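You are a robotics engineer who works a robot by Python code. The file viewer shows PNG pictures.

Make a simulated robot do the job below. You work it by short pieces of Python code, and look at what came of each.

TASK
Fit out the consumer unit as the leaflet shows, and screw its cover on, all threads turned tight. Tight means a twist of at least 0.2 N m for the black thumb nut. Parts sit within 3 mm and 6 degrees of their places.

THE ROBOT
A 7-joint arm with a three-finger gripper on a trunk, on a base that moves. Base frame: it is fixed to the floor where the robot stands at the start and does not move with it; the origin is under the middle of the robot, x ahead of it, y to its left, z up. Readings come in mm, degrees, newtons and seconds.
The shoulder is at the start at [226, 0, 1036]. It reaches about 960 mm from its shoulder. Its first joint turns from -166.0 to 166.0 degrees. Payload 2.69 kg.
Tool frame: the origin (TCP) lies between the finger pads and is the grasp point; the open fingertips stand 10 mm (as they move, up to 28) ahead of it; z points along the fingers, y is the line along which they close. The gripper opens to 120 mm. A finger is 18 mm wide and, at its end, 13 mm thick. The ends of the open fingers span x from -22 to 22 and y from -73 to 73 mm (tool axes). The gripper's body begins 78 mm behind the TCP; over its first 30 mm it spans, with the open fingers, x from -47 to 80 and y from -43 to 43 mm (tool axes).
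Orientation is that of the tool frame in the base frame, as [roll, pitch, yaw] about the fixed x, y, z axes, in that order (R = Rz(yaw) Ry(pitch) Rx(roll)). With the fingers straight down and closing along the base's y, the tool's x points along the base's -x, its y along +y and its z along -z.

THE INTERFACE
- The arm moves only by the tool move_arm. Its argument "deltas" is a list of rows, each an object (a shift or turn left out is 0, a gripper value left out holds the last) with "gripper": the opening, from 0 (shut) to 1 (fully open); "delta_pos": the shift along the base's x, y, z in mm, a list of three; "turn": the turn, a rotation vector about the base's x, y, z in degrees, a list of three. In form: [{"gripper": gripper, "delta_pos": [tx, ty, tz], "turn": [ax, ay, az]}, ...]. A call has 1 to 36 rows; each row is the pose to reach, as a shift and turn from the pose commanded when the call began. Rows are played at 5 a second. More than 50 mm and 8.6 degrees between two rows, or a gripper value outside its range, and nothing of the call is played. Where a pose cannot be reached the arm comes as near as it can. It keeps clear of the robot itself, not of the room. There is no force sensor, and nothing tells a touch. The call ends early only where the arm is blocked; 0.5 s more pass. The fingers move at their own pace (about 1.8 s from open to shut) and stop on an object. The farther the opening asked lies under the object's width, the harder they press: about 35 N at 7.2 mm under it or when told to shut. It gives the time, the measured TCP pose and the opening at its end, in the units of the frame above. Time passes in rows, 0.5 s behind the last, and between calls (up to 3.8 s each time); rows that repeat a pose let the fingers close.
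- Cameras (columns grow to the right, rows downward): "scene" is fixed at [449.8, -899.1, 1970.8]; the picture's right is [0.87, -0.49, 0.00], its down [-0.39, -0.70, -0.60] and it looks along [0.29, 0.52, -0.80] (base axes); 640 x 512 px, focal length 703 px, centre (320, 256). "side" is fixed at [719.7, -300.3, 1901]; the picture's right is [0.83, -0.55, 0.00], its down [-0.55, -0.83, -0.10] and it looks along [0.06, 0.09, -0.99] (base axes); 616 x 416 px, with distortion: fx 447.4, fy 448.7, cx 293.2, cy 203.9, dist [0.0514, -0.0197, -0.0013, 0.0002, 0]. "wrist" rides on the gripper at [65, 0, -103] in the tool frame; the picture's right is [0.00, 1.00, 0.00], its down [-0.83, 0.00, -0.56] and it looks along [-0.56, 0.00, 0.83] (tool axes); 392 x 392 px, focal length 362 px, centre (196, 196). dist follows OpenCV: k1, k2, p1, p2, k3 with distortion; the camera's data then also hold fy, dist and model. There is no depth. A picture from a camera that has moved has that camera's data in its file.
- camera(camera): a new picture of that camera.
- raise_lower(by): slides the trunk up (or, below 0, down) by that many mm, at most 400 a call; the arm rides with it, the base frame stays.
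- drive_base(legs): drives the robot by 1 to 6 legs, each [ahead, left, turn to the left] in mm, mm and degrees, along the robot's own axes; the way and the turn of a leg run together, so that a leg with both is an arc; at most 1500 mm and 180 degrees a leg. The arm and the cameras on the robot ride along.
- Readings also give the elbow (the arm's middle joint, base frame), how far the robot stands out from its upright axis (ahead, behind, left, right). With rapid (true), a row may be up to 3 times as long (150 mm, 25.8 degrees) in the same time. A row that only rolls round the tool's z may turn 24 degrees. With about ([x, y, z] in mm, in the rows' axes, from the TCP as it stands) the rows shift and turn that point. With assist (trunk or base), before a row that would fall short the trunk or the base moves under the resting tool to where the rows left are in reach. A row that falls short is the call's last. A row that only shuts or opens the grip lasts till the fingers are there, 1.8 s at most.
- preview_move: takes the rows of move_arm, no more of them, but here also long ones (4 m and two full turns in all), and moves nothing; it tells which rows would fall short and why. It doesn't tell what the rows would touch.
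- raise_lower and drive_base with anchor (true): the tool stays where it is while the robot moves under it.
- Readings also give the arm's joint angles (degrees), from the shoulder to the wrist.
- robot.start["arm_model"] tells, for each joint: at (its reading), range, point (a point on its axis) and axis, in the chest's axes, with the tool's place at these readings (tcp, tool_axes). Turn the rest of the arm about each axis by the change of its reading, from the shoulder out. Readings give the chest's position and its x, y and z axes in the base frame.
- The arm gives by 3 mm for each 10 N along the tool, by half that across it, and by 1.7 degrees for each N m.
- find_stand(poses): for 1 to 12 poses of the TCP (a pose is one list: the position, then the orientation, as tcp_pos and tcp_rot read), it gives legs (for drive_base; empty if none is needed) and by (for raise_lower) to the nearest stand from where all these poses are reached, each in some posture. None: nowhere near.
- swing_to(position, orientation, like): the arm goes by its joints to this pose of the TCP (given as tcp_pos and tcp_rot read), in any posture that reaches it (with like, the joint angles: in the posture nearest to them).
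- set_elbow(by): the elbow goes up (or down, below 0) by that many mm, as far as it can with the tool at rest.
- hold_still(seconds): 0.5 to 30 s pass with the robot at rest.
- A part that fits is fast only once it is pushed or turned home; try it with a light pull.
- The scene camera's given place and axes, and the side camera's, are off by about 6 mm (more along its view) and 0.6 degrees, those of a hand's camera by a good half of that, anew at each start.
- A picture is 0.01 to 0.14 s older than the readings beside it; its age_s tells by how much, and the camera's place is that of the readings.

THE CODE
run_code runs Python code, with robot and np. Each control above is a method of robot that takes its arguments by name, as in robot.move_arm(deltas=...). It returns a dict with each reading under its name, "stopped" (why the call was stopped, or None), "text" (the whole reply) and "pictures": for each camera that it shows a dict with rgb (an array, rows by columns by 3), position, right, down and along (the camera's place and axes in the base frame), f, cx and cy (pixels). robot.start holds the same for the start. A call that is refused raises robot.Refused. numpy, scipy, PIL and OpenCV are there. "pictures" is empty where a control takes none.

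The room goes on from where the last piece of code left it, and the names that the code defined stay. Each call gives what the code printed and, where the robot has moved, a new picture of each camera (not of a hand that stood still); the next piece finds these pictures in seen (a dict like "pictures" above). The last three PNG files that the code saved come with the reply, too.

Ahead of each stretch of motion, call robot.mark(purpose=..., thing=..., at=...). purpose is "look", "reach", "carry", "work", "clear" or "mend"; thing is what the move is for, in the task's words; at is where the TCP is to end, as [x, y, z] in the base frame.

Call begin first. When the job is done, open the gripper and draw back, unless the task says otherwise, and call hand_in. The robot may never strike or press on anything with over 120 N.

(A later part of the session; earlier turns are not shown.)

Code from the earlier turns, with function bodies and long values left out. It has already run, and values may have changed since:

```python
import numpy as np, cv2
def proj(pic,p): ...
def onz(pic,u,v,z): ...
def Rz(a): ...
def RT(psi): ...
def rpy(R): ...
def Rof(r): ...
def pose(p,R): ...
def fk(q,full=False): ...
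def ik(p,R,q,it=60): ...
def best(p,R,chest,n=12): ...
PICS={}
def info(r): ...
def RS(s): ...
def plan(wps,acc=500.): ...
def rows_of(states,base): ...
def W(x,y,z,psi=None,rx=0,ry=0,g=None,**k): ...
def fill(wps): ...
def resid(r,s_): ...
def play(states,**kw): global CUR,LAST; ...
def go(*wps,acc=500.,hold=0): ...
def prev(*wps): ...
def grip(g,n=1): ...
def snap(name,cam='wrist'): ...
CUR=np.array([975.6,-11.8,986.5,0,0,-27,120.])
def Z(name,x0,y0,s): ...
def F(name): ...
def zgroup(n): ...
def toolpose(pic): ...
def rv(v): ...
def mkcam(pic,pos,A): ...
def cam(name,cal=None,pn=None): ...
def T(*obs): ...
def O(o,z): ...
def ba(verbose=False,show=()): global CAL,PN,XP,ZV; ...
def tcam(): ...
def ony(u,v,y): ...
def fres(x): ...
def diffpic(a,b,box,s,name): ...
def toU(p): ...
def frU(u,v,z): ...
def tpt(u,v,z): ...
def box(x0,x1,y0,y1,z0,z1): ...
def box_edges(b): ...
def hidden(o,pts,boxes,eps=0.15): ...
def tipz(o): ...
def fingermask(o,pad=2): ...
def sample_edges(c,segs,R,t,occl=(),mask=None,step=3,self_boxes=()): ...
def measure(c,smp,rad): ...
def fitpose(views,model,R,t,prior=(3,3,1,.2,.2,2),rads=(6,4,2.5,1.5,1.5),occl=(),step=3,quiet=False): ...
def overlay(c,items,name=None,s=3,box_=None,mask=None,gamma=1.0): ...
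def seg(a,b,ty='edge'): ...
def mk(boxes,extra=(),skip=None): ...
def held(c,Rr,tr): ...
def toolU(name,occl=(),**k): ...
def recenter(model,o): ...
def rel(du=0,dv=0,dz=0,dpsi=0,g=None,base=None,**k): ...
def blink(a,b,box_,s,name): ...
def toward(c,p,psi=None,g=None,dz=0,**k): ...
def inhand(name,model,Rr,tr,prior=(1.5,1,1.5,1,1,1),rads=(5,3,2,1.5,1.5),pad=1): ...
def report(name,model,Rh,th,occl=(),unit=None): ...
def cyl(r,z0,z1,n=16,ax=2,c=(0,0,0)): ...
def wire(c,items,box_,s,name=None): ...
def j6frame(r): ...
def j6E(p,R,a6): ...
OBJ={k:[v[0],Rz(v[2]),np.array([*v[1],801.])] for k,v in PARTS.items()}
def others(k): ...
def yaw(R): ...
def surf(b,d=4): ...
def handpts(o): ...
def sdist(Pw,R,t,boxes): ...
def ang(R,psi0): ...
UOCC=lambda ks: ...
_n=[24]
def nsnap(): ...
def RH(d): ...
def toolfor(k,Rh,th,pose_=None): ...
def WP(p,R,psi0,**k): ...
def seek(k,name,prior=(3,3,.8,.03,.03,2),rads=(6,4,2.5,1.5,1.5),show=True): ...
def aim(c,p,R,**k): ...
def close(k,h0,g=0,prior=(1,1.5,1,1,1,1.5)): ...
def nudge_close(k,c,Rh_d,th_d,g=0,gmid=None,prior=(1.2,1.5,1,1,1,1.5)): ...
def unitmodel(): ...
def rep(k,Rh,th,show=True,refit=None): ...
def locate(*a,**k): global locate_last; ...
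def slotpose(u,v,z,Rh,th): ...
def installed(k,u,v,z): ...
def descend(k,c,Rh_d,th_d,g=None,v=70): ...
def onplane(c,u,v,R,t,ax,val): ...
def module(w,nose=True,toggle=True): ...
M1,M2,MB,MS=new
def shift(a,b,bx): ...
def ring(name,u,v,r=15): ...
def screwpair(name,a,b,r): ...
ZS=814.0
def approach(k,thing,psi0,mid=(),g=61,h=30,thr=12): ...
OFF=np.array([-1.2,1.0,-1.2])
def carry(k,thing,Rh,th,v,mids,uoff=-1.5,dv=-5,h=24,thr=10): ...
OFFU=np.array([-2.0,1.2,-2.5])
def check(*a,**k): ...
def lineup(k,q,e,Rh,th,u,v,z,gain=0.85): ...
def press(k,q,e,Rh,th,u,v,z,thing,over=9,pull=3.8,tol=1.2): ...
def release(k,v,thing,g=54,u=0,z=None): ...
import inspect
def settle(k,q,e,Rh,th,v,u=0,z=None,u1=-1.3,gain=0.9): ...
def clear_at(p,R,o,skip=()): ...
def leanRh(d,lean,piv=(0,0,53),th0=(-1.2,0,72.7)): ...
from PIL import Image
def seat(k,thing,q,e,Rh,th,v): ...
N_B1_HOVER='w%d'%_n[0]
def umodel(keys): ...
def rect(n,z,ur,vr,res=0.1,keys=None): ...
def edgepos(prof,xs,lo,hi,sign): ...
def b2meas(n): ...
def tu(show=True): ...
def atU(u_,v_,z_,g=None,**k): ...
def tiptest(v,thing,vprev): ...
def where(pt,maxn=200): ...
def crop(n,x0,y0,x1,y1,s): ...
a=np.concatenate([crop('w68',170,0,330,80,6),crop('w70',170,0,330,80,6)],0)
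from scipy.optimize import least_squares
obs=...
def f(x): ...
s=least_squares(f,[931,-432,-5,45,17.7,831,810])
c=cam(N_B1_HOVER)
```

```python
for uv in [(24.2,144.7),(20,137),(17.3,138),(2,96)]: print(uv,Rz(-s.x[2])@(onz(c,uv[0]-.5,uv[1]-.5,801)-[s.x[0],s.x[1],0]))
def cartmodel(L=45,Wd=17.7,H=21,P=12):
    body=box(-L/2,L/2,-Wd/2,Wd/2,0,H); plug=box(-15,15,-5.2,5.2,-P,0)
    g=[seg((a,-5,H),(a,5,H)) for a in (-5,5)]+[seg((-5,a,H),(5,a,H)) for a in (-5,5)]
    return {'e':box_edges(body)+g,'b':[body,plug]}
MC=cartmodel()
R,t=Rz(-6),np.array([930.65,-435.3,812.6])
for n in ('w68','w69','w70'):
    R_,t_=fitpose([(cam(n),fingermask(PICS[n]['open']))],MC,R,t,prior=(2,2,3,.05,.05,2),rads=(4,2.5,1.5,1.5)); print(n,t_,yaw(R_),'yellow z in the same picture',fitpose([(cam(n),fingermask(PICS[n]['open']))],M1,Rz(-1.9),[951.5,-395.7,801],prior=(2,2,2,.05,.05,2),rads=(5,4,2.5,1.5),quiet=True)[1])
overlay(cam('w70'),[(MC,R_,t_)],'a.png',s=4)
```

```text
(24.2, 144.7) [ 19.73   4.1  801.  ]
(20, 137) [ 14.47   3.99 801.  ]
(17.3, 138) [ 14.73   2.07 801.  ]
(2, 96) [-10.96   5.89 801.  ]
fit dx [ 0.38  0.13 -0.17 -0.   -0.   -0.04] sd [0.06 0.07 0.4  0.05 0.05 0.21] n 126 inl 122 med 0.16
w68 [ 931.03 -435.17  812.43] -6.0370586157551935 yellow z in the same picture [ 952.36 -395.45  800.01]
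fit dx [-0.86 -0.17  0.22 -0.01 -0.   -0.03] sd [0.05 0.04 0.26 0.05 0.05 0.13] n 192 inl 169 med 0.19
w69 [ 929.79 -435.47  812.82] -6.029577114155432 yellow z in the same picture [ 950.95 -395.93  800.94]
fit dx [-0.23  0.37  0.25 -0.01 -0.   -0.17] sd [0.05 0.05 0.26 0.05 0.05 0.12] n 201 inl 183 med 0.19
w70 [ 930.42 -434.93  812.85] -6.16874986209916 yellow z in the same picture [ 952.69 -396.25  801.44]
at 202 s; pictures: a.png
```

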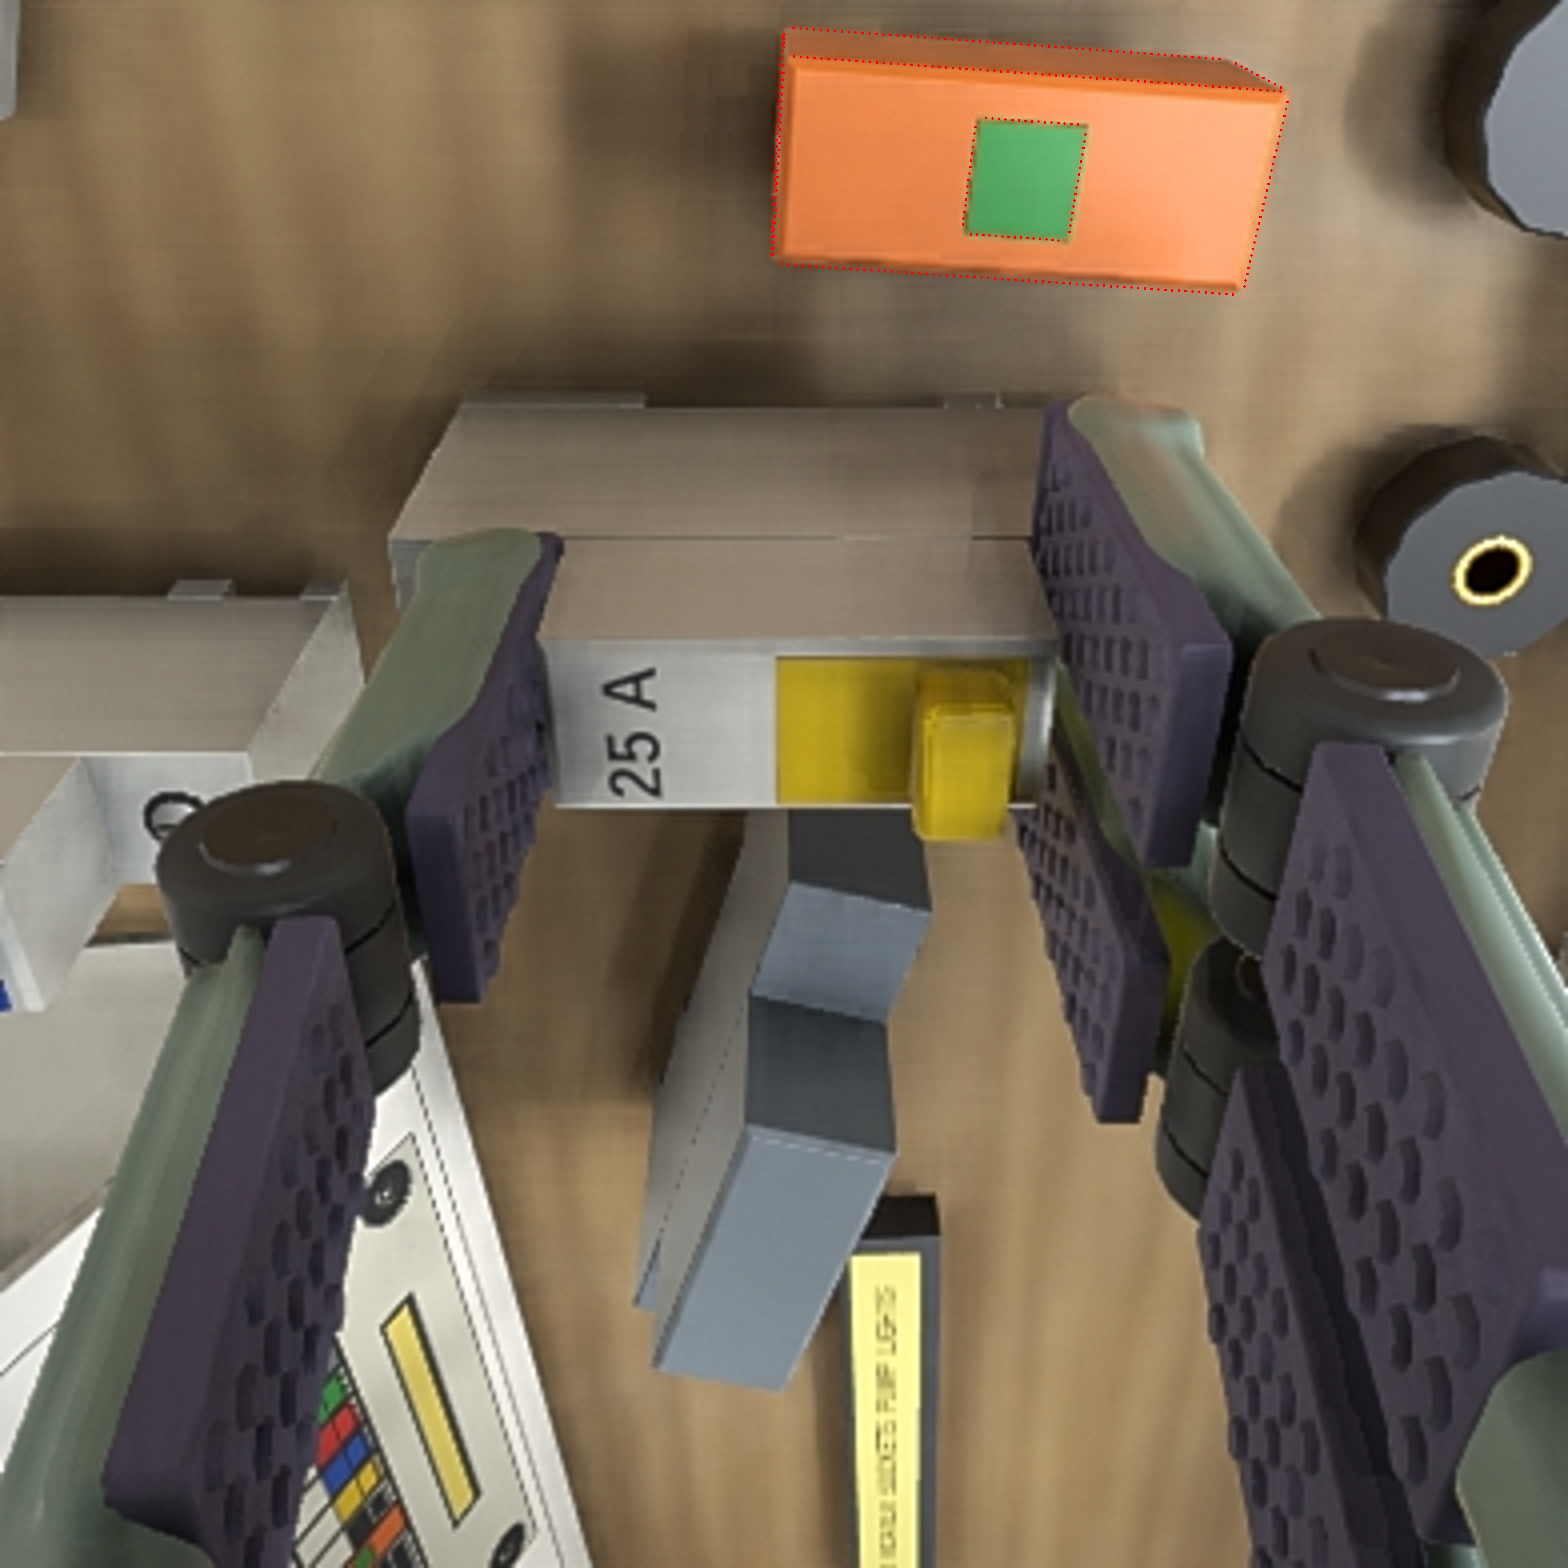

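```python
g=lambda a,p=0.5:(255*(a/255.)**p).astype(np.uint8)
Image.fromarray(g(crop(N_B1_HOVER,0,80,50,180,12))).save('a.png')
print(where(frU(0,27,850)))
n_b1b='w%d'%(int(N_B1_HOVER[1:])+1); print(where([945,-432,805]))
```

```text
[('w7', [118.0, 201.0], 166), ('w8', [54.0, 183.0], 132), ('w9', [51.0, 186.0], 128), ('w10', [50.0, 190.0], 125), ('w11', [50.0, 190.0], 125), ('w12', [49.0, 192.0], 124), ('w13', [49.0, 193.0], 124), ('w16', [315.0, 332.0], 194), ('w17', [324.0, 336.0], 190), ('w18', [328.0, 348.0], 187), ('w19', [329.0, 349.0], 187), ('w31', [329.0, 120.0], 184), ('w32', [340.0, 136.0], 177), ('w33', [351.0, 140.0], 167), ('w34', [351.0, 140.0], 167), ('w35', [351.0, 140.0], 167), ('w39', [195.0, 92.0], 167), ('w40', [199.0, 88.0], 154), ('w41', [197.0, 91.0], 146), ('w42', [197.0, 91.0], 146), ('w46', [194.0, 158.0], 154), ('w47', [198.0, 162.0], 142), ('w48', [200.0, 172.0], 134), ('w49', [197.0, 168.0], 138), ('w50', [202.0, 175.0], 133), ('w51', [199.0, 167.0], 135), ('w52', [199.0, 176.0], 132), ('w53', [198.0, 173.0], 134), ('w54', [200.0, 173.0], 132), ('w55', [199.0, 174.0], 132), ('w56', [200.0, 174.0], 133), ('w57', [197.0, 181.0], 135), ('w58', [198.0, 163.0], 144), ('w59', [199.0, 174.0], 132), ('w60', [199.0, 174.0], 132), ('w64', [196.0, 169.0], 181), ('w65', [200.0, 172.0], 174), ('w66', [201.0, 183.0], 162), ('w67', [201.0, 183.0], 162), ('w71', [193.0, 197.0], 195), ('w72', [197.0, 198.0], 184), ('w73', [198.0, 216.0], 172), ('w74', [199.0, 216.0], 172), ('w78', [194.0, 218.0], 208), ('w79', [195.0, 228.0], 194), ('w80', [198.0, 242.0], 185), ('w81', [198.0, 242.0], 185), ('w85', [197.0, 245.0], 217), ('w86', [197.0, 252.0], 206), ('w87', [198.0, 268.0], 197), ('w88', [198.0, 268.0], 197), ('w92', [198.0, 269.0], 230), ('w93', [198.0, 275.0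], 219), ('w94', [197.0, 292.0], 211), ('w95', [197.0, 292.0], 211), ('w99', [196.0, 244.0], 253), ('w100', [197.0, 259.0], 241), ('w101', [197.0, 271.0], 235), ('w102', [197.0, 274.0], 234), ('w106', [194.0, 303.0], 259), ('w107', [197.0, 306.0], 247), ('w108', [195.0, 315.0], 244), ('w109', [198.0, 331.0], 236), ('w110', [197.0, 324.0], 239), ('w111', [197.0, 331.0], 236), ('w112', [197.0, 331.0], 236), ('w113', [197.0, 331.0], 236), ('w114', [199.0, 331.0], 236), ('w115', [199.0, 331.0], 236), ('w116', [173.0, 282.0], 240), ('w117', [179.0, 286.0], 236), ('w118', [173.0, 284.0], 236), ('w119', [174.0, 300.0], 249), ('w120', [173.0, 305.0], 252)]
[('w68', [210.0, 27.0], 204), ('w69', [212.0, 36.0], 172), ('w70', [213.0, 40.0], 173), ('w103', [18.0, 138.0], 244)]
at 202 s; pictures: a.png
```

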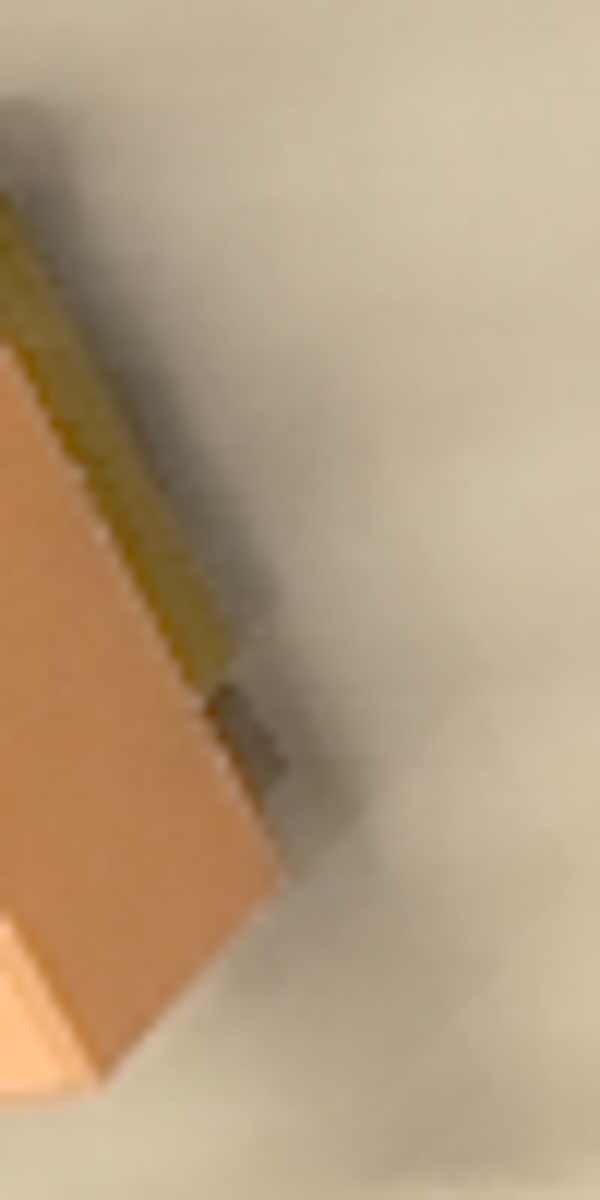

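```python
OBJ['cart']=[MC,Rz(-6.05),np.array([930.5,-435.2,812.7])]
Rh_d=RH(90); th_d=np.array([0,0,40.0])
def approach2(k,thing,psi0,mid=(),g=61,h=30,thr=12,skip=()):
    pg,Rg_=toolfor(k,Rh_d,th_d); pre=pg-Rg_[:,2]*h-OFF
    wps=list(mid)+[WP(pre+[0,0,22],Rg_,psi0,g=g,b=18),WP(pre,Rg_,psi0,v=80)]
    print(pg,ang(Rg_,psi0)); check(*wps,skip=('table',)+tuple(skip),thr=thr); prev(*wps)
    robot.mark(purpose='reach',thing=thing,at=list(pg))
    go(*wps); n=nsnap(); return seek(k,n)
c=approach2('cart','orange cartridge',85,[atU(-15,-103.5,910,v=50,b=3),atU(0,-125,932,b=15)],h=28,thr=25,skip=('blank1','blank2'))
```

```text
[ 930.5 -435.2  852.7] (np.float64(83.94999999999999), np.float64(-0.0), np.float64(0.0))
clearance {'unit': (14.4, [714.0, -165.0, 905.0]), 'green': (12.3, [715.0, -166.0, 907.0]), 'cart': (23.2, [932.0, -436.0, 882.0])}
11 rows; every row is in reach
t 204.8 cmd [ 931.7  -436.2   881.9    83.95    0.      0.     61.  ] dp [-1.7  1.4  0.3] dr [-0.   -0.    0.15] open 60.8 q [-42.6, 107.5, 83.0, 103.6, 71.4, 92.4, 33.2]
fit dx [-0.7  -0.09 -0.48 -0.   -0.   -0.13] sd [0.05 0.13 0.32 0.03 0.03 0.17] n 155 inl 137 med 0.17
cart at [ 929.8  -435.29  812.22] yaw -6.2 in tool [ 0.85  0.87 69.54]
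at 205 s; pictures: scene, wrist, side, a.png
```

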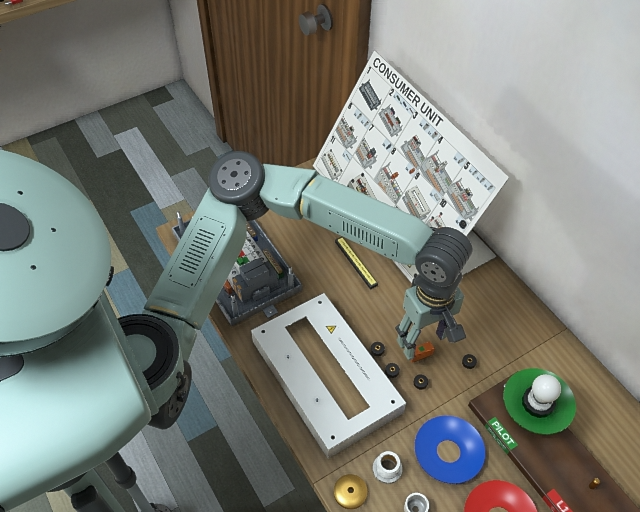

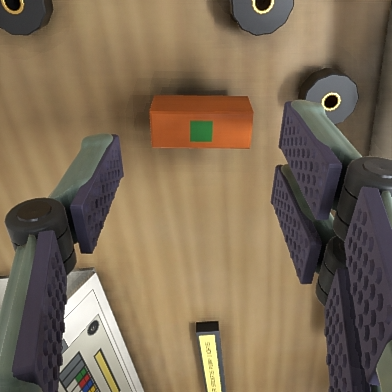

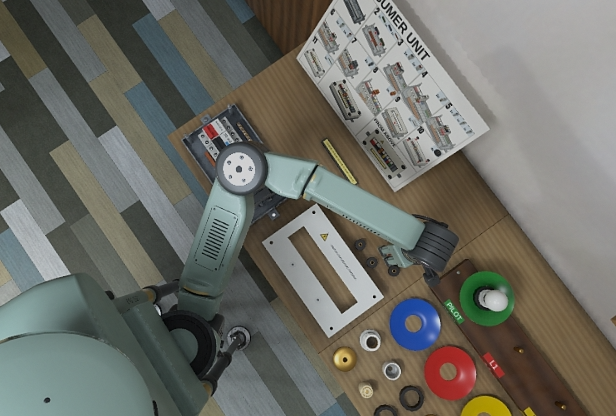

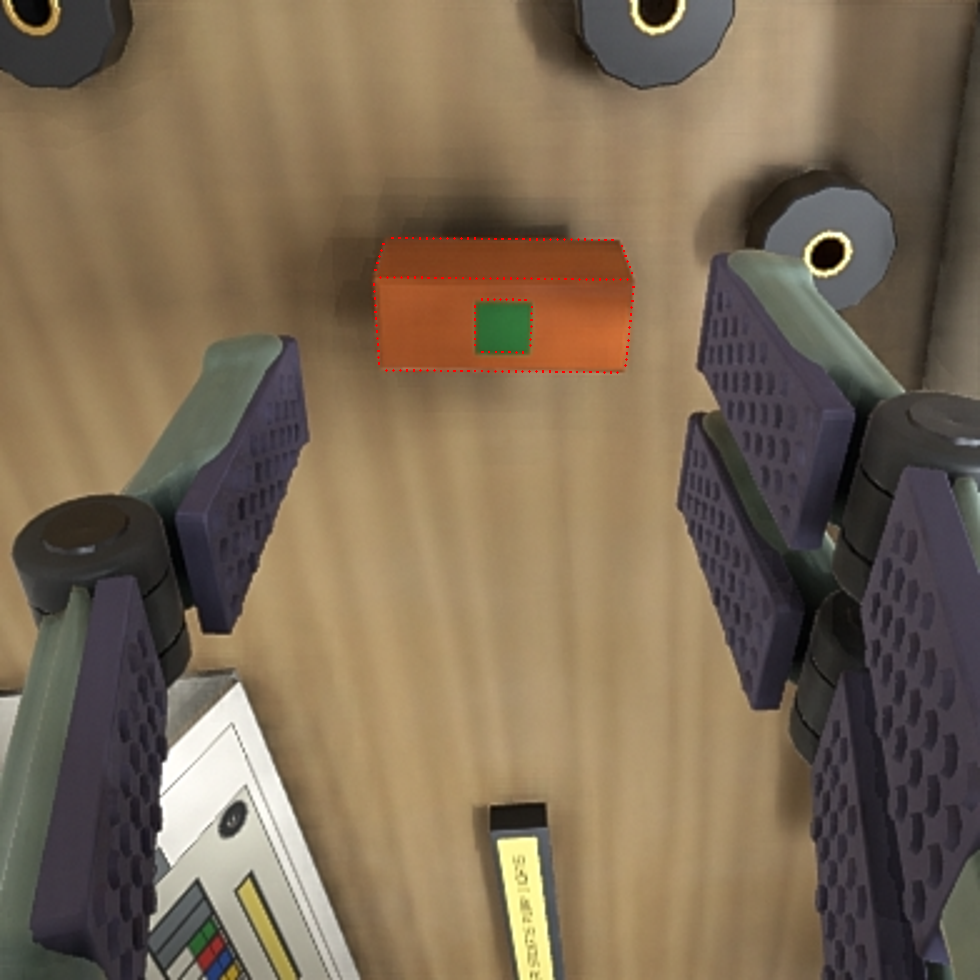

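```python
N_CART_HOVER='w%d'%_n[0]
c,err=descend('cart',c,Rh_d,th_d)
if np.abs(err).max()<2.5:
    Rh,th=nudge_close('cart',c,Rh_d,th_d,gmid=55,prior=(1.2,1,1.2,.3,.3,.7))
```

```text
t 205.8 cmd [ 930.81 -437.11  852.36   83.45   -0.     -0.     61.  ] dp [-1.21  3.41 -0.86] dr [-0.1   0.01  0.25] open 60.8 q [-42.7, 105.4, 85.6, 105.6, 74.0, 90.0, 32.9]
fit dx [ 0.15  0.04  0.1  -0.01 -0.    0.12] sd [0.05 0.11 0.22 0.05 0.05 0.16] n 183 inl 145 med 0.18
cart at [ 929.95 -435.25  812.32] yaw -6.1 in tool [ 0.53 -0.71 38.72]
grasp error [ 0.53 -0.71 -1.28]
t 207.0 cmd [ 931.47 -437.78  853.63   83.54   -0.01   -0.      0.  ] dp [ 0.73  1.68 -0.53] dr [-0.1  -0.09  0.16] open 44.8 q [-42.6, 105.4, 85.5, 105.3, 73.9, 90.0, 32.9]
fit dx [-0.83  0.07  1.16 -0.03  0.11  0.17] sd [0.17 0.11 0.38 0.27 0.23 0.22] n 118 inl 104 med 0.14
in hand [-0.83 -0.33 41.16] [-0.03  0.11  0.17]
at 207 s; pictures: scene, wrist, side, a.png
```

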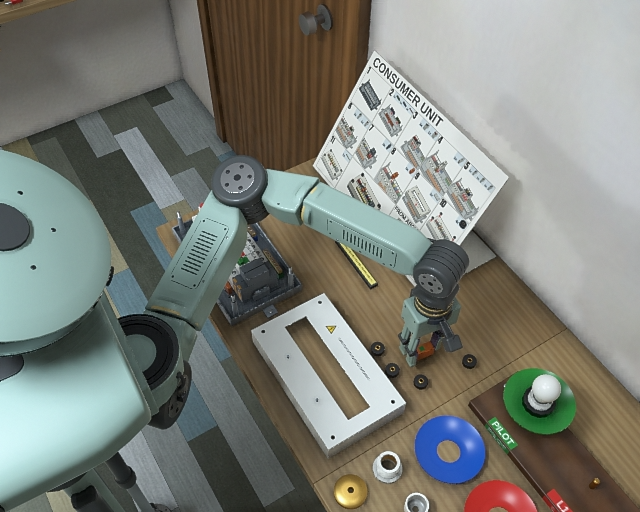

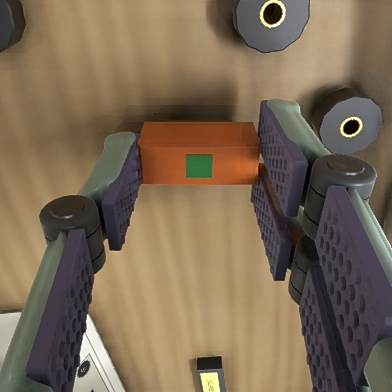

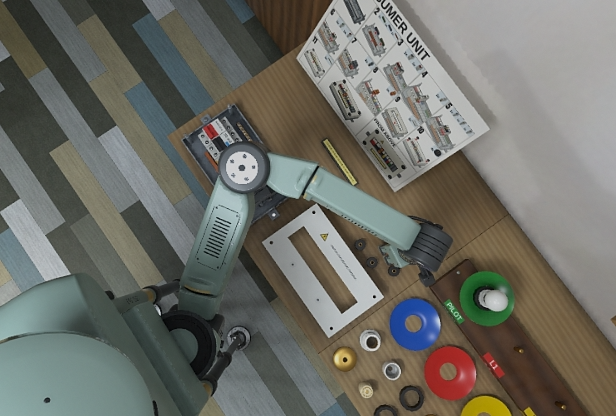

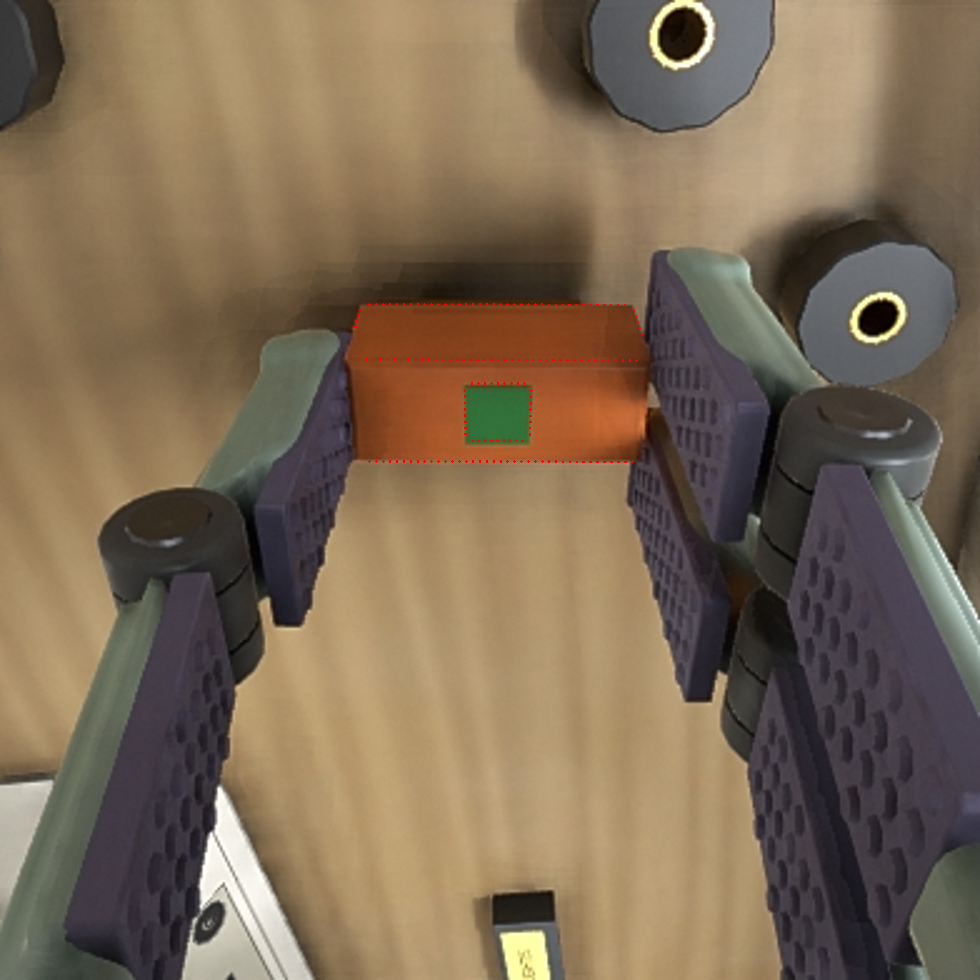

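```python
ZC=ZS+42.4
ph,Rt_=slotpose(0,27,ZC+37,Rh,th); ph=ph-OFFU; ps=ang(Rt_,90)[0]-0.25
wps=[W(CUR[0]-5,CUR[1]+8,915,b=40),W(760,-110,962,90,b=40),W(ph[0],ph[1],ph[2]+22,ps,b=12),W(*ph,ps,v=60)]
check(*wps,skip=('table','cart'),heldp=(MC,Rh,th),o=45,thr=20); prev(*wps)
robot.mark(purpose='carry',thing='orange cartridge',at=list(slotpose(0,27,ZC+9,Rh,th)[0]))
go(*wps)
q,e,Rh,th=rep('cart',Rh,th,refit=(.5,.5,.5,.2,.2,.3))
```

```text
clearance {'black': (4.6, [729.0, -36.0, 937.0]), 'rcd': (7.3, [729.0, -36.0, 937.0])}
14 rows; every row is in reach
t 210.2 cmd [728.54 -35.64 937.06  91.92   0.     0.     0.  ] dp [-0.24  2.24 -2.76] dr [-0.1  -0.1   0.18] open 44.8 q [-109.0, 104.7, 68.7, 114.7, 67.2, 102.2, 77.0]
fit dx [ 0.09 -0.01 -0.28  0.02 -0.05 -0.05] sd [0.13 0.09 0.28 0.18 0.14 0.15] n 138 inl 130 med 0.10
in hand [-0.74 -0.34 40.88] [ 0.02 -0.05 -0.05]
fit dx [ 0.02 -0.11  0.79  0.16  0.09  0.09] sd [0.07 0.06 0.09 0.05 0.04 0.03] n 728 inl 686 med 0.25
tool in unit [  0.68  27.   934.02] psi,ry,rx [90.08  0.2  -0.18] | reading [  0.69  26.89 934.81]
PART in unit [  1.14  27.6  893.14] yaw,ry,rx [-0.04 -0.17 -0.26]
at 210 s; pictures: scene, wrist, side, a.png
```

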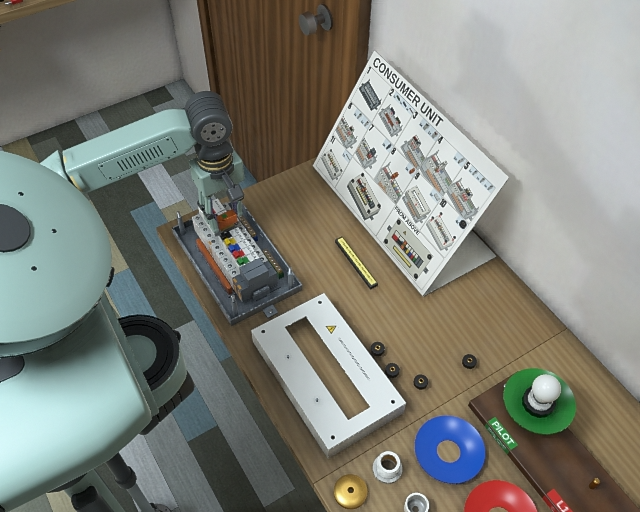

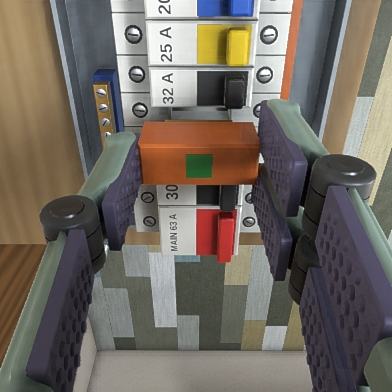

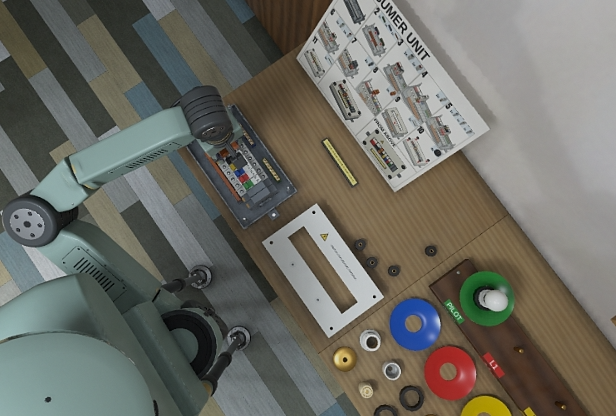

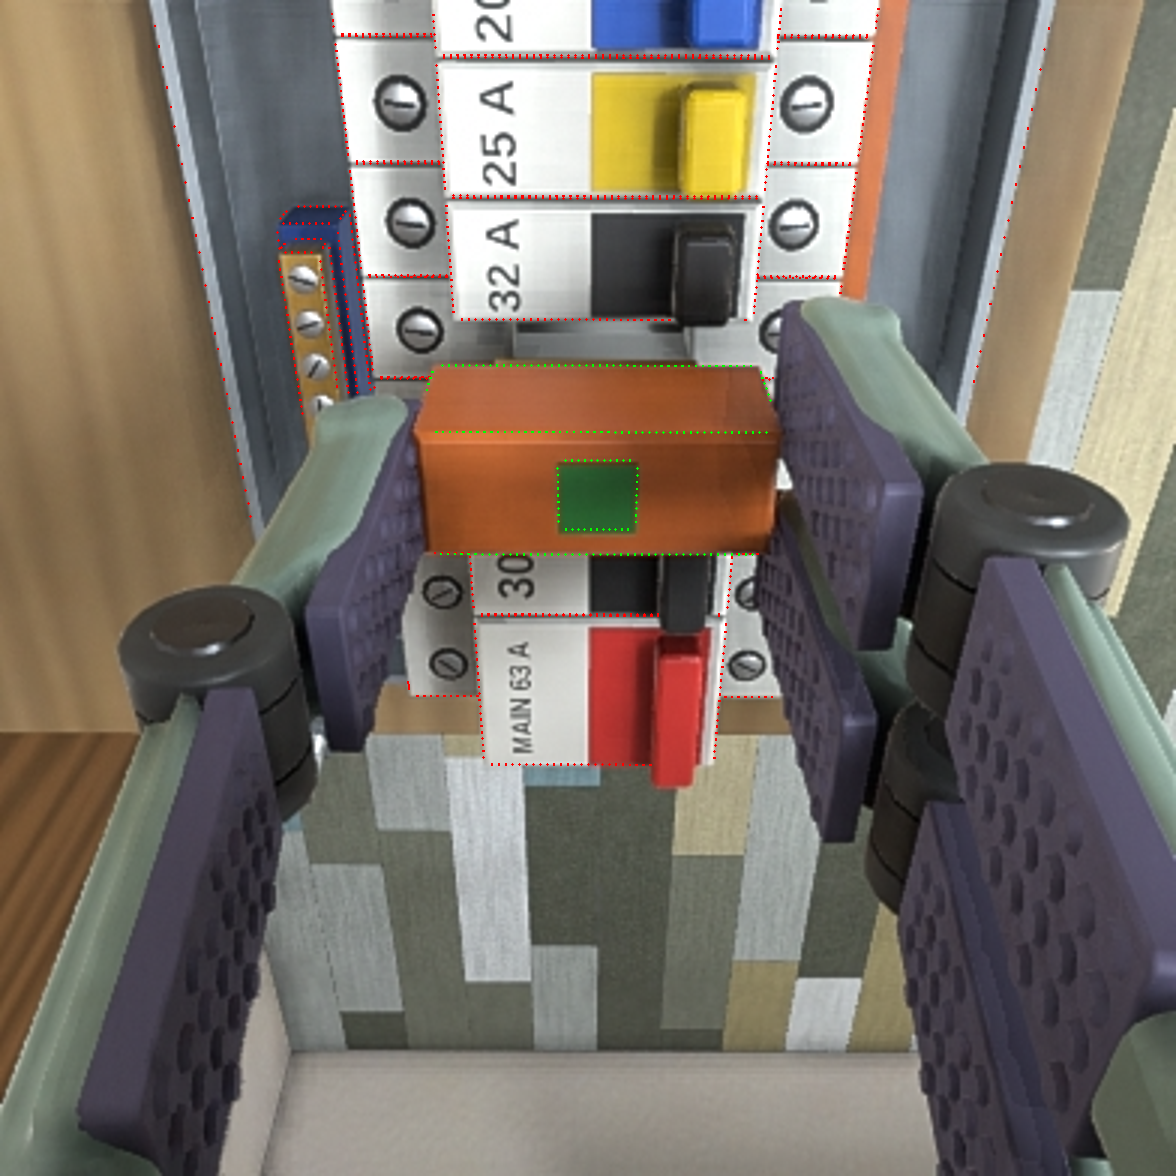

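```python
go(rel(0.0-q[0],27.2-q[1],880.2-q[2],v=30))
q,e,Rh,th=rep('cart',Rh,th)
```

```text
t 211.3 cmd [727.42 -36.08 924.12  91.92   0.     0.     0.  ] dp [-1.62 -0.52 -1.22] dr [-0.1  -0.1   0.08] open 44.8 q [-109.4, 103.7, 69.7, 116.0, 68.3, 101.3, 76.6]
fit dx [-0.09 -0.14  0.75 -0.09  0.08  0.04] sd [0.05 0.05 0.08 0.05 0.04 0.03] n 722 inl 619 med 0.26
tool in unit [ -0.81  24.99 921.54] psi,ry,rx [90.14  0.06 -0.17] | reading [ -0.9   24.85 922.3 ]
PART in unit [ -0.35  25.69 880.66] yaw,ry,rx [ 0.02 -0.16 -0.12]
at 211 s; pictures: scene, wrist, side, a.png
```

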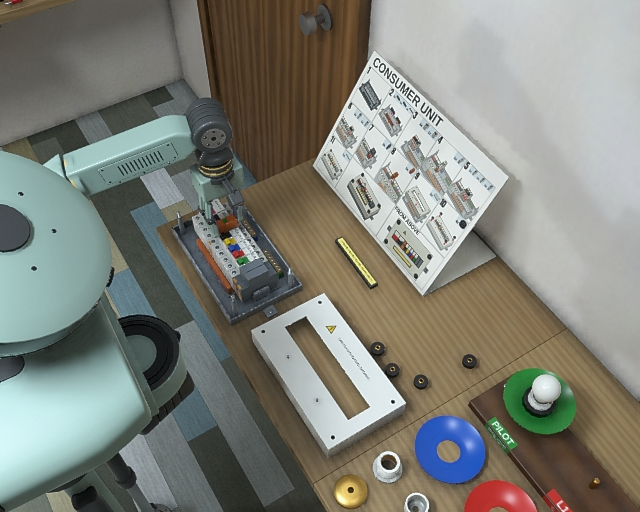

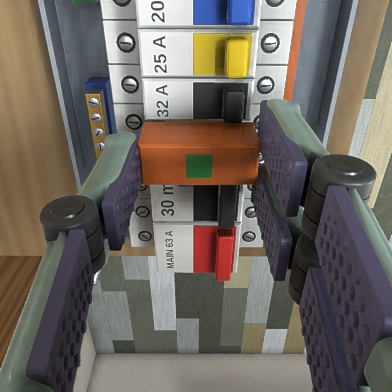

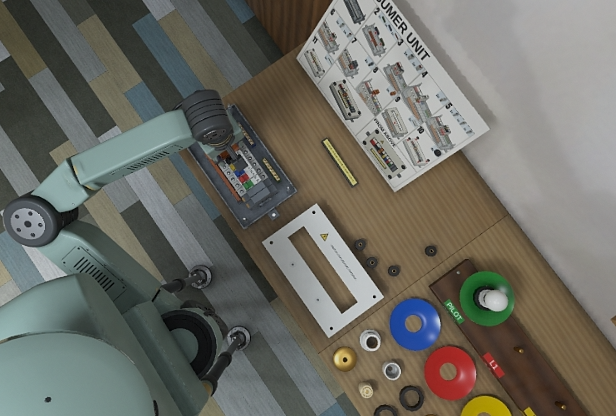

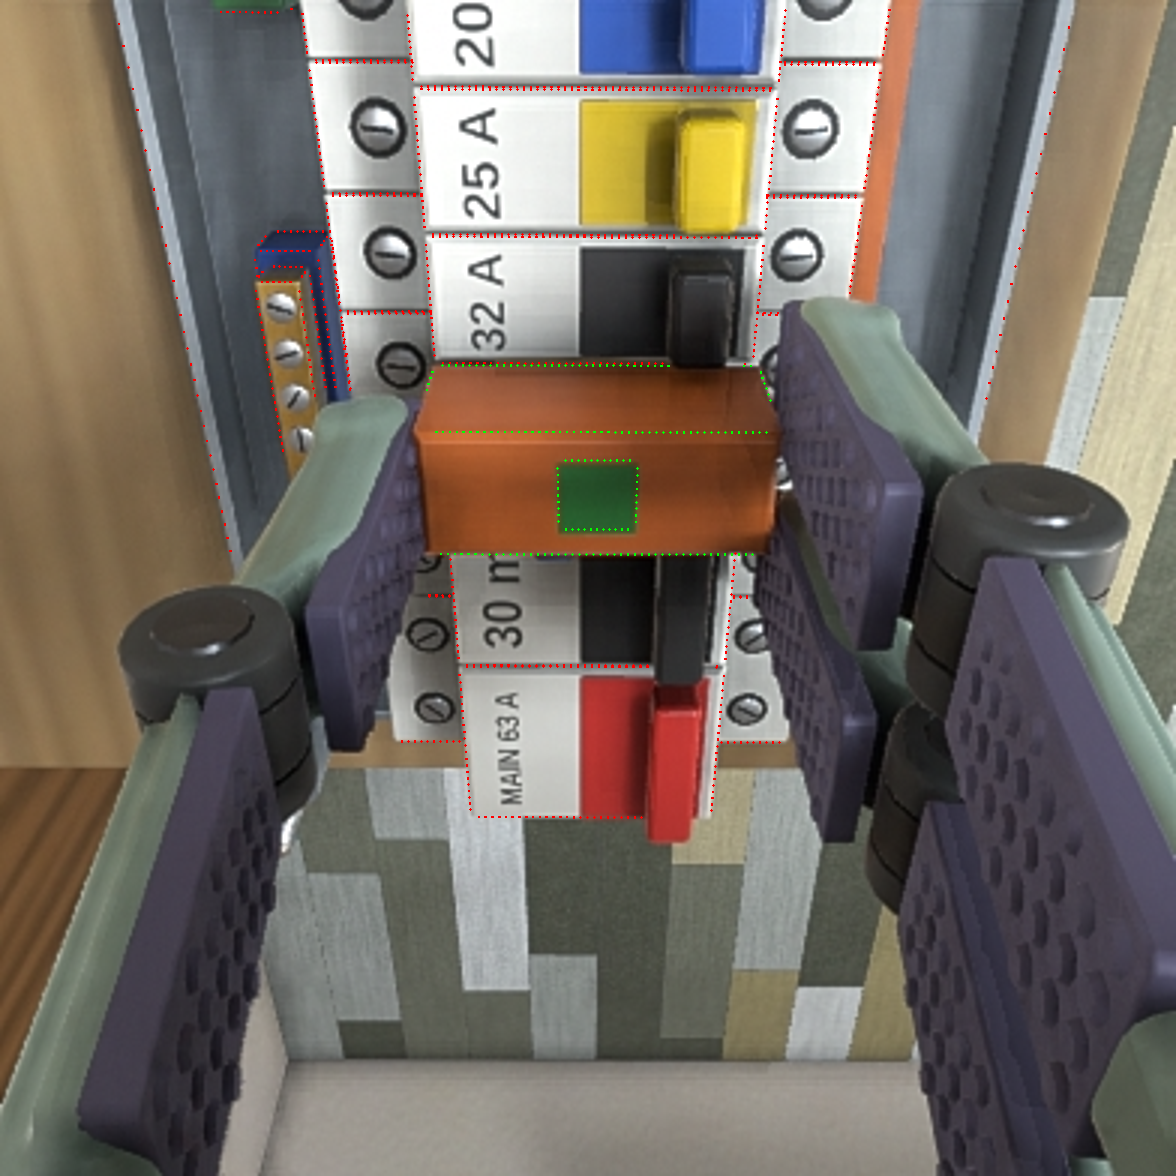

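```python
go(rel(0.2,1.3,-1.6,v=12))
q,e,Rh,th=rep('cart',Rh,th,show=False)
if abs(q[1]-27.15)<0.45 and abs(q[0])<0.7:
    robot.mark(purpose='work',thing='orange cartridge',at=list(slotpose(0,27,ZC+9,Rh,th)[0]))
    go(rel(-q[0]*0.5,0.15,873.5-q[2],v=14))
    q,e,Rh,th=rep('cart',Rh,th)
```

```text
t 212.0 cmd [727.57 -34.78 922.52  91.92   0.     0.     0.  ] dp [ 0.13  0.68 -1.12] dr [-0.1  -0.1   0.18] open 44.8 q [-109.2, 103.6, 69.9, 115.7, 68.5, 101.3, 76.9]
fit dx [ 0.11 -0.08  0.4  -0.06  0.13  0.09] sd [0.05 0.05 0.08 0.05 0.04 0.03] n 724 inl 612 med 0.24
tool in unit [  0.21  26.83 920.91] psi,ry,rx [90.15  0.07 -0.2 ] | reading [  0.32  26.74 921.32]
PART in unit [  0.69  27.52 880.03] yaw,ry,rx [ 0.03 -0.2  -0.13]
t 212.9 cmd [727.22 -34.64 915.99  91.92   0.     0.     0.  ] dp [-0.62  1.24 -0.69] dr [-0.19 -0.21  0.08] open 44.8 q [-109.5, 103.0, 70.5, 116.3, 69.1, 100.9, 76.9]
fit dx [-0.42  0.27  1.46 -0.05  0.12  0.05] sd [0.05 0.04 0.08 0.05 0.04 0.03] n 719 inl 601 med 0.27
tool in unit [ -0.61  27.23 914.49] psi,ry,rx [90.06  0.23 -0.28] | reading [ -1.02  27.51 915.95]
PART in unit [ -0.08  27.81 873.6 ] yaw,ry,rx [-0.06 -0.28 -0.29]
at 213 s; pictures: scene, wrist, side, a.png
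```

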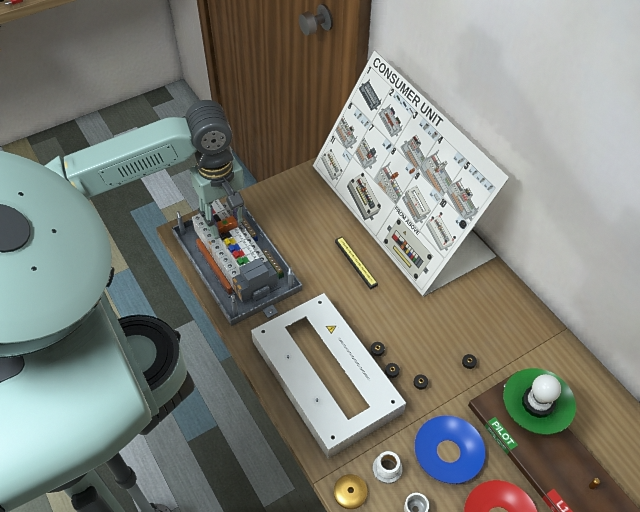

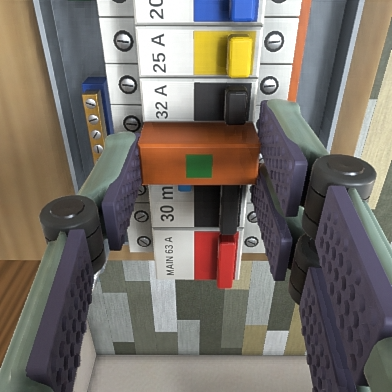

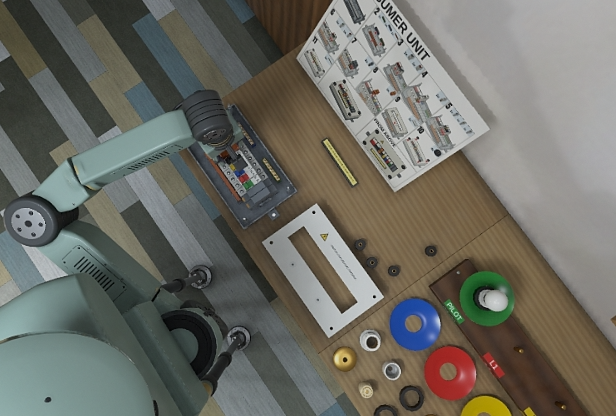

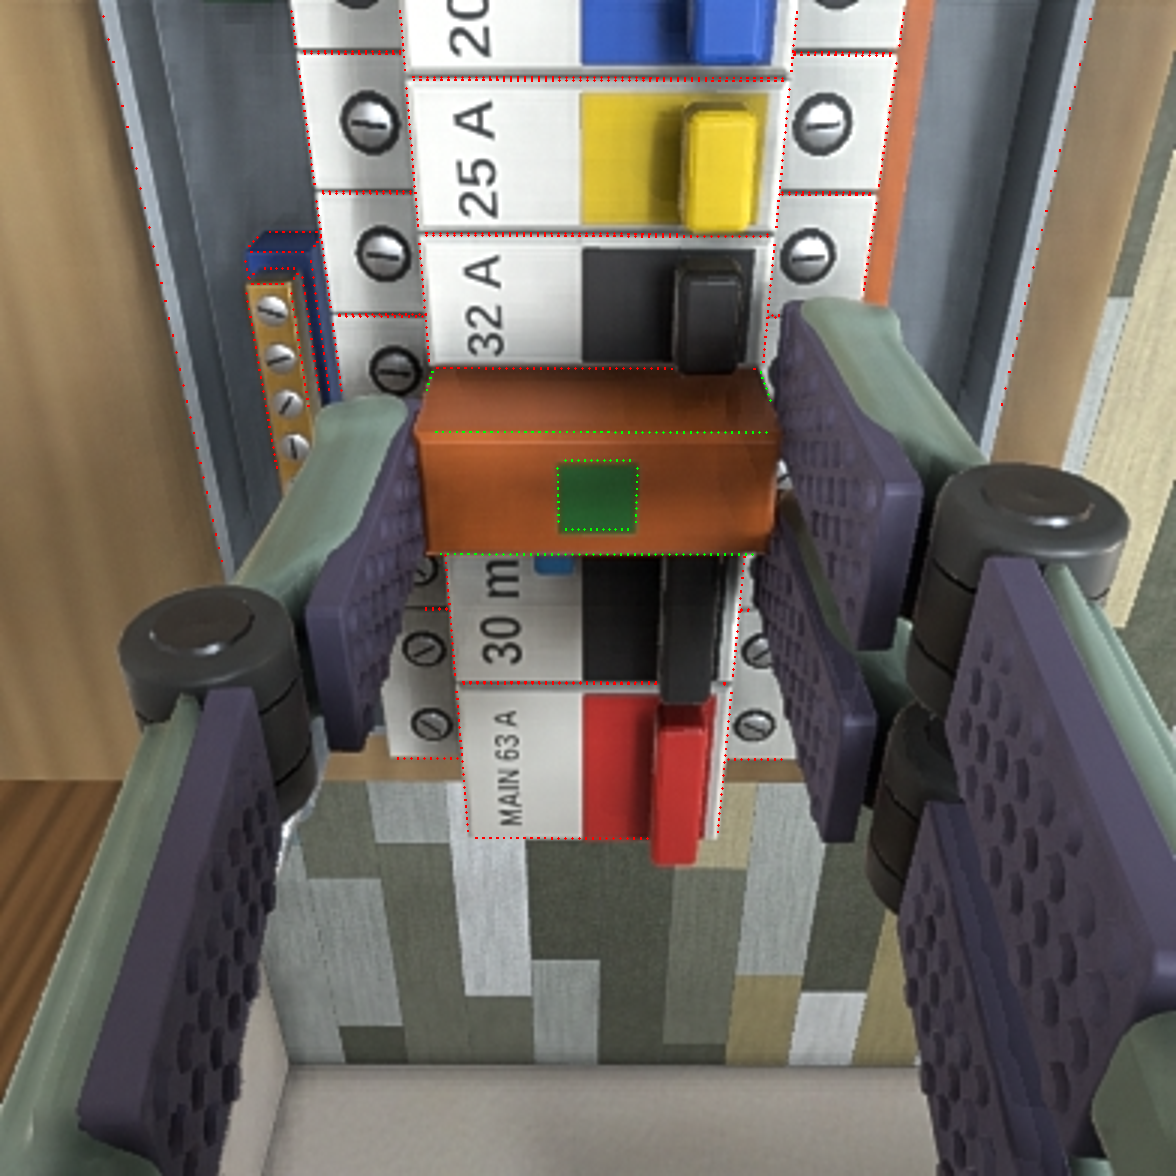

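```python
go(rel(0,-0.3,864.8-q[2],v=14))
q,e,Rh,th=rep('cart',Rh,th,refit=(.4,.4,.5,.2,.2,.3))
```

```text
t 214.1 cmd [727.23 -34.94 907.19  91.92   0.     0.     0.  ] dp [-1.03  2.24 -0.69] dr [-0.2  -0.01  0.18] open 44.8 q [-109.5, 102.5, 71.4, 116.9, 70.0, 100.3, 76.6]
fit dx [ 0.05 -0.01 -0.11  0.02 -0.06 -0.05] sd [0.18 0.09 0.3  0.18 0.17 0.17] n 124 inl 93 med 0.09
in hand [-0.69 -0.35 40.77] [ 0.02 -0.06 -0.05]
fit dx [-0.57 -0.13  1.18  0.19  0.14  0.12] sd [0.04 0.04 0.06 0.05 0.03 0.03] n 738 inl 614 med 0.23
tool in unit [ -0.13  27.87 905.13] psi,ry,rx [90.15  0.37 -0.16] | reading [ -0.7   27.77 906.31]
PART in unit [  0.33  28.3  864.36] yaw,ry,rx [ 0.07 -0.17 -0.38]
at 214 s; pictures: scene, wrist, side, a.png
```

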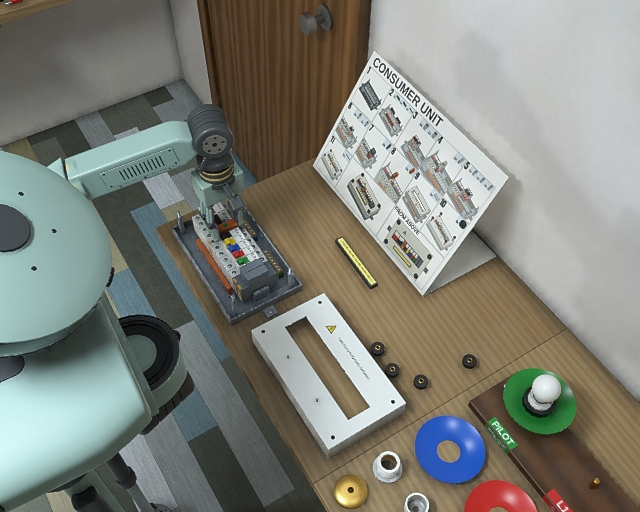

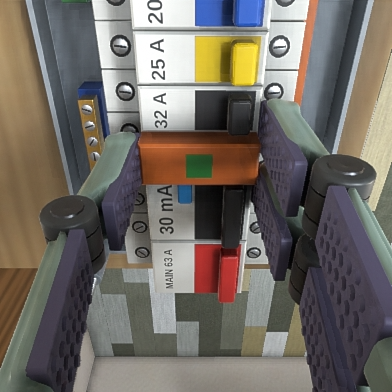

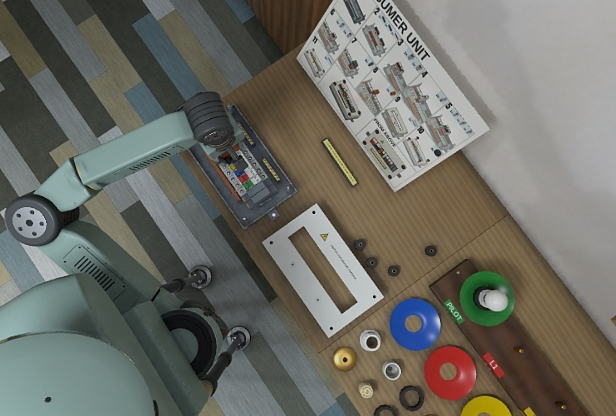

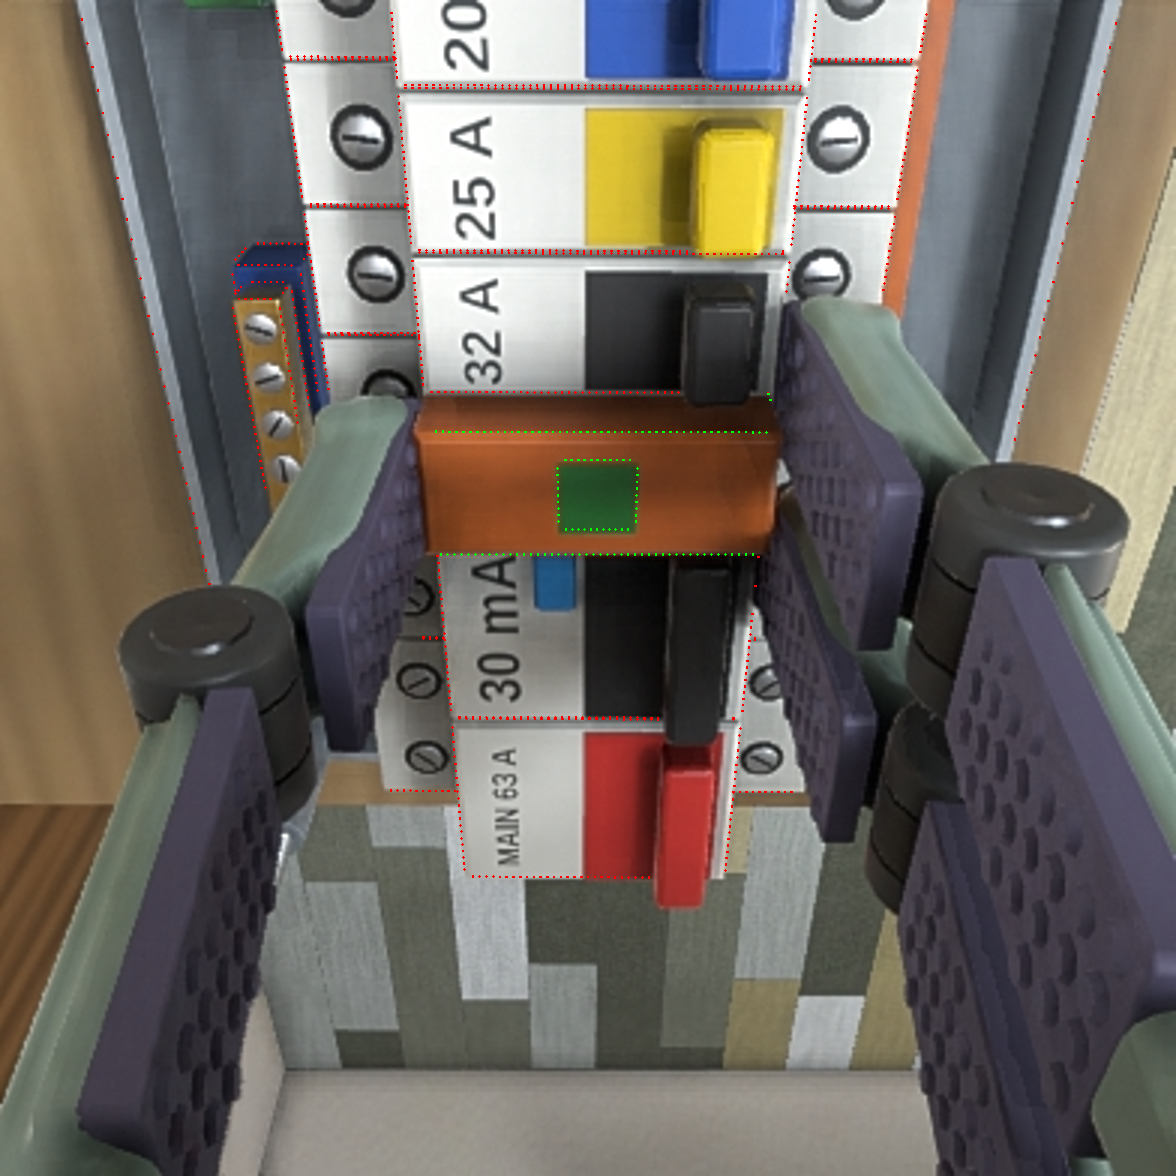

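```python
pu=q-np.array([0.46,0.43,-40.77]); pu=np.array([-0.13,27.87,905.13])
B0=CUR.copy(); P0=pu.copy()
robot.mark(purpose='work',thing='orange cartridge',at=list(frU(-16,27,906)))
w1=rel(0,-0.4,0,g=53,v=12); w2=atU(0,27.3,919,g=53,v=50,b=4); w3=atU(-15.5,27.0,919,g=24,v=60)
go(w1,hold=1); go(w2,w3,hold=1)
installed('cart',0,27,ZC)
pu,Ru,n=tu()
```

```text
t 214.9 cmd [727.25 -35.34 907.19  91.92   0.     0.    53.  ] dp [-1.25 -0.06 -0.89] dr [-0.1  -0.1   0.18] open 52.9 q [-109.6, 102.5, 71.4, 117.1, 70.0, 100.2, 76.5]
t 215.9 cmd [711.9  -36.34 921.06  91.92   0.     0.    24.  ] dp [0.7  1.24 0.44] dr [-0.09 -0.2   0.08] open 23.7 q [-112.5, 104.9, 70.0, 117.8, 67.2, 99.8, 78.0]
fit dx [0.1  0.08 1.05 0.01 0.13 0.03] sd [0.05 0.05 0.08 0.05 0.04 0.03] n 846 inl 719 med 0.25
tool in unit [-15.18  26.48 919.82] psi,ry,rx [90.11  0.13 -0.3 ] | reading [-15.09  26.55 920.87]
at 216 s; pictures: scene, wrist, side, a.png
```

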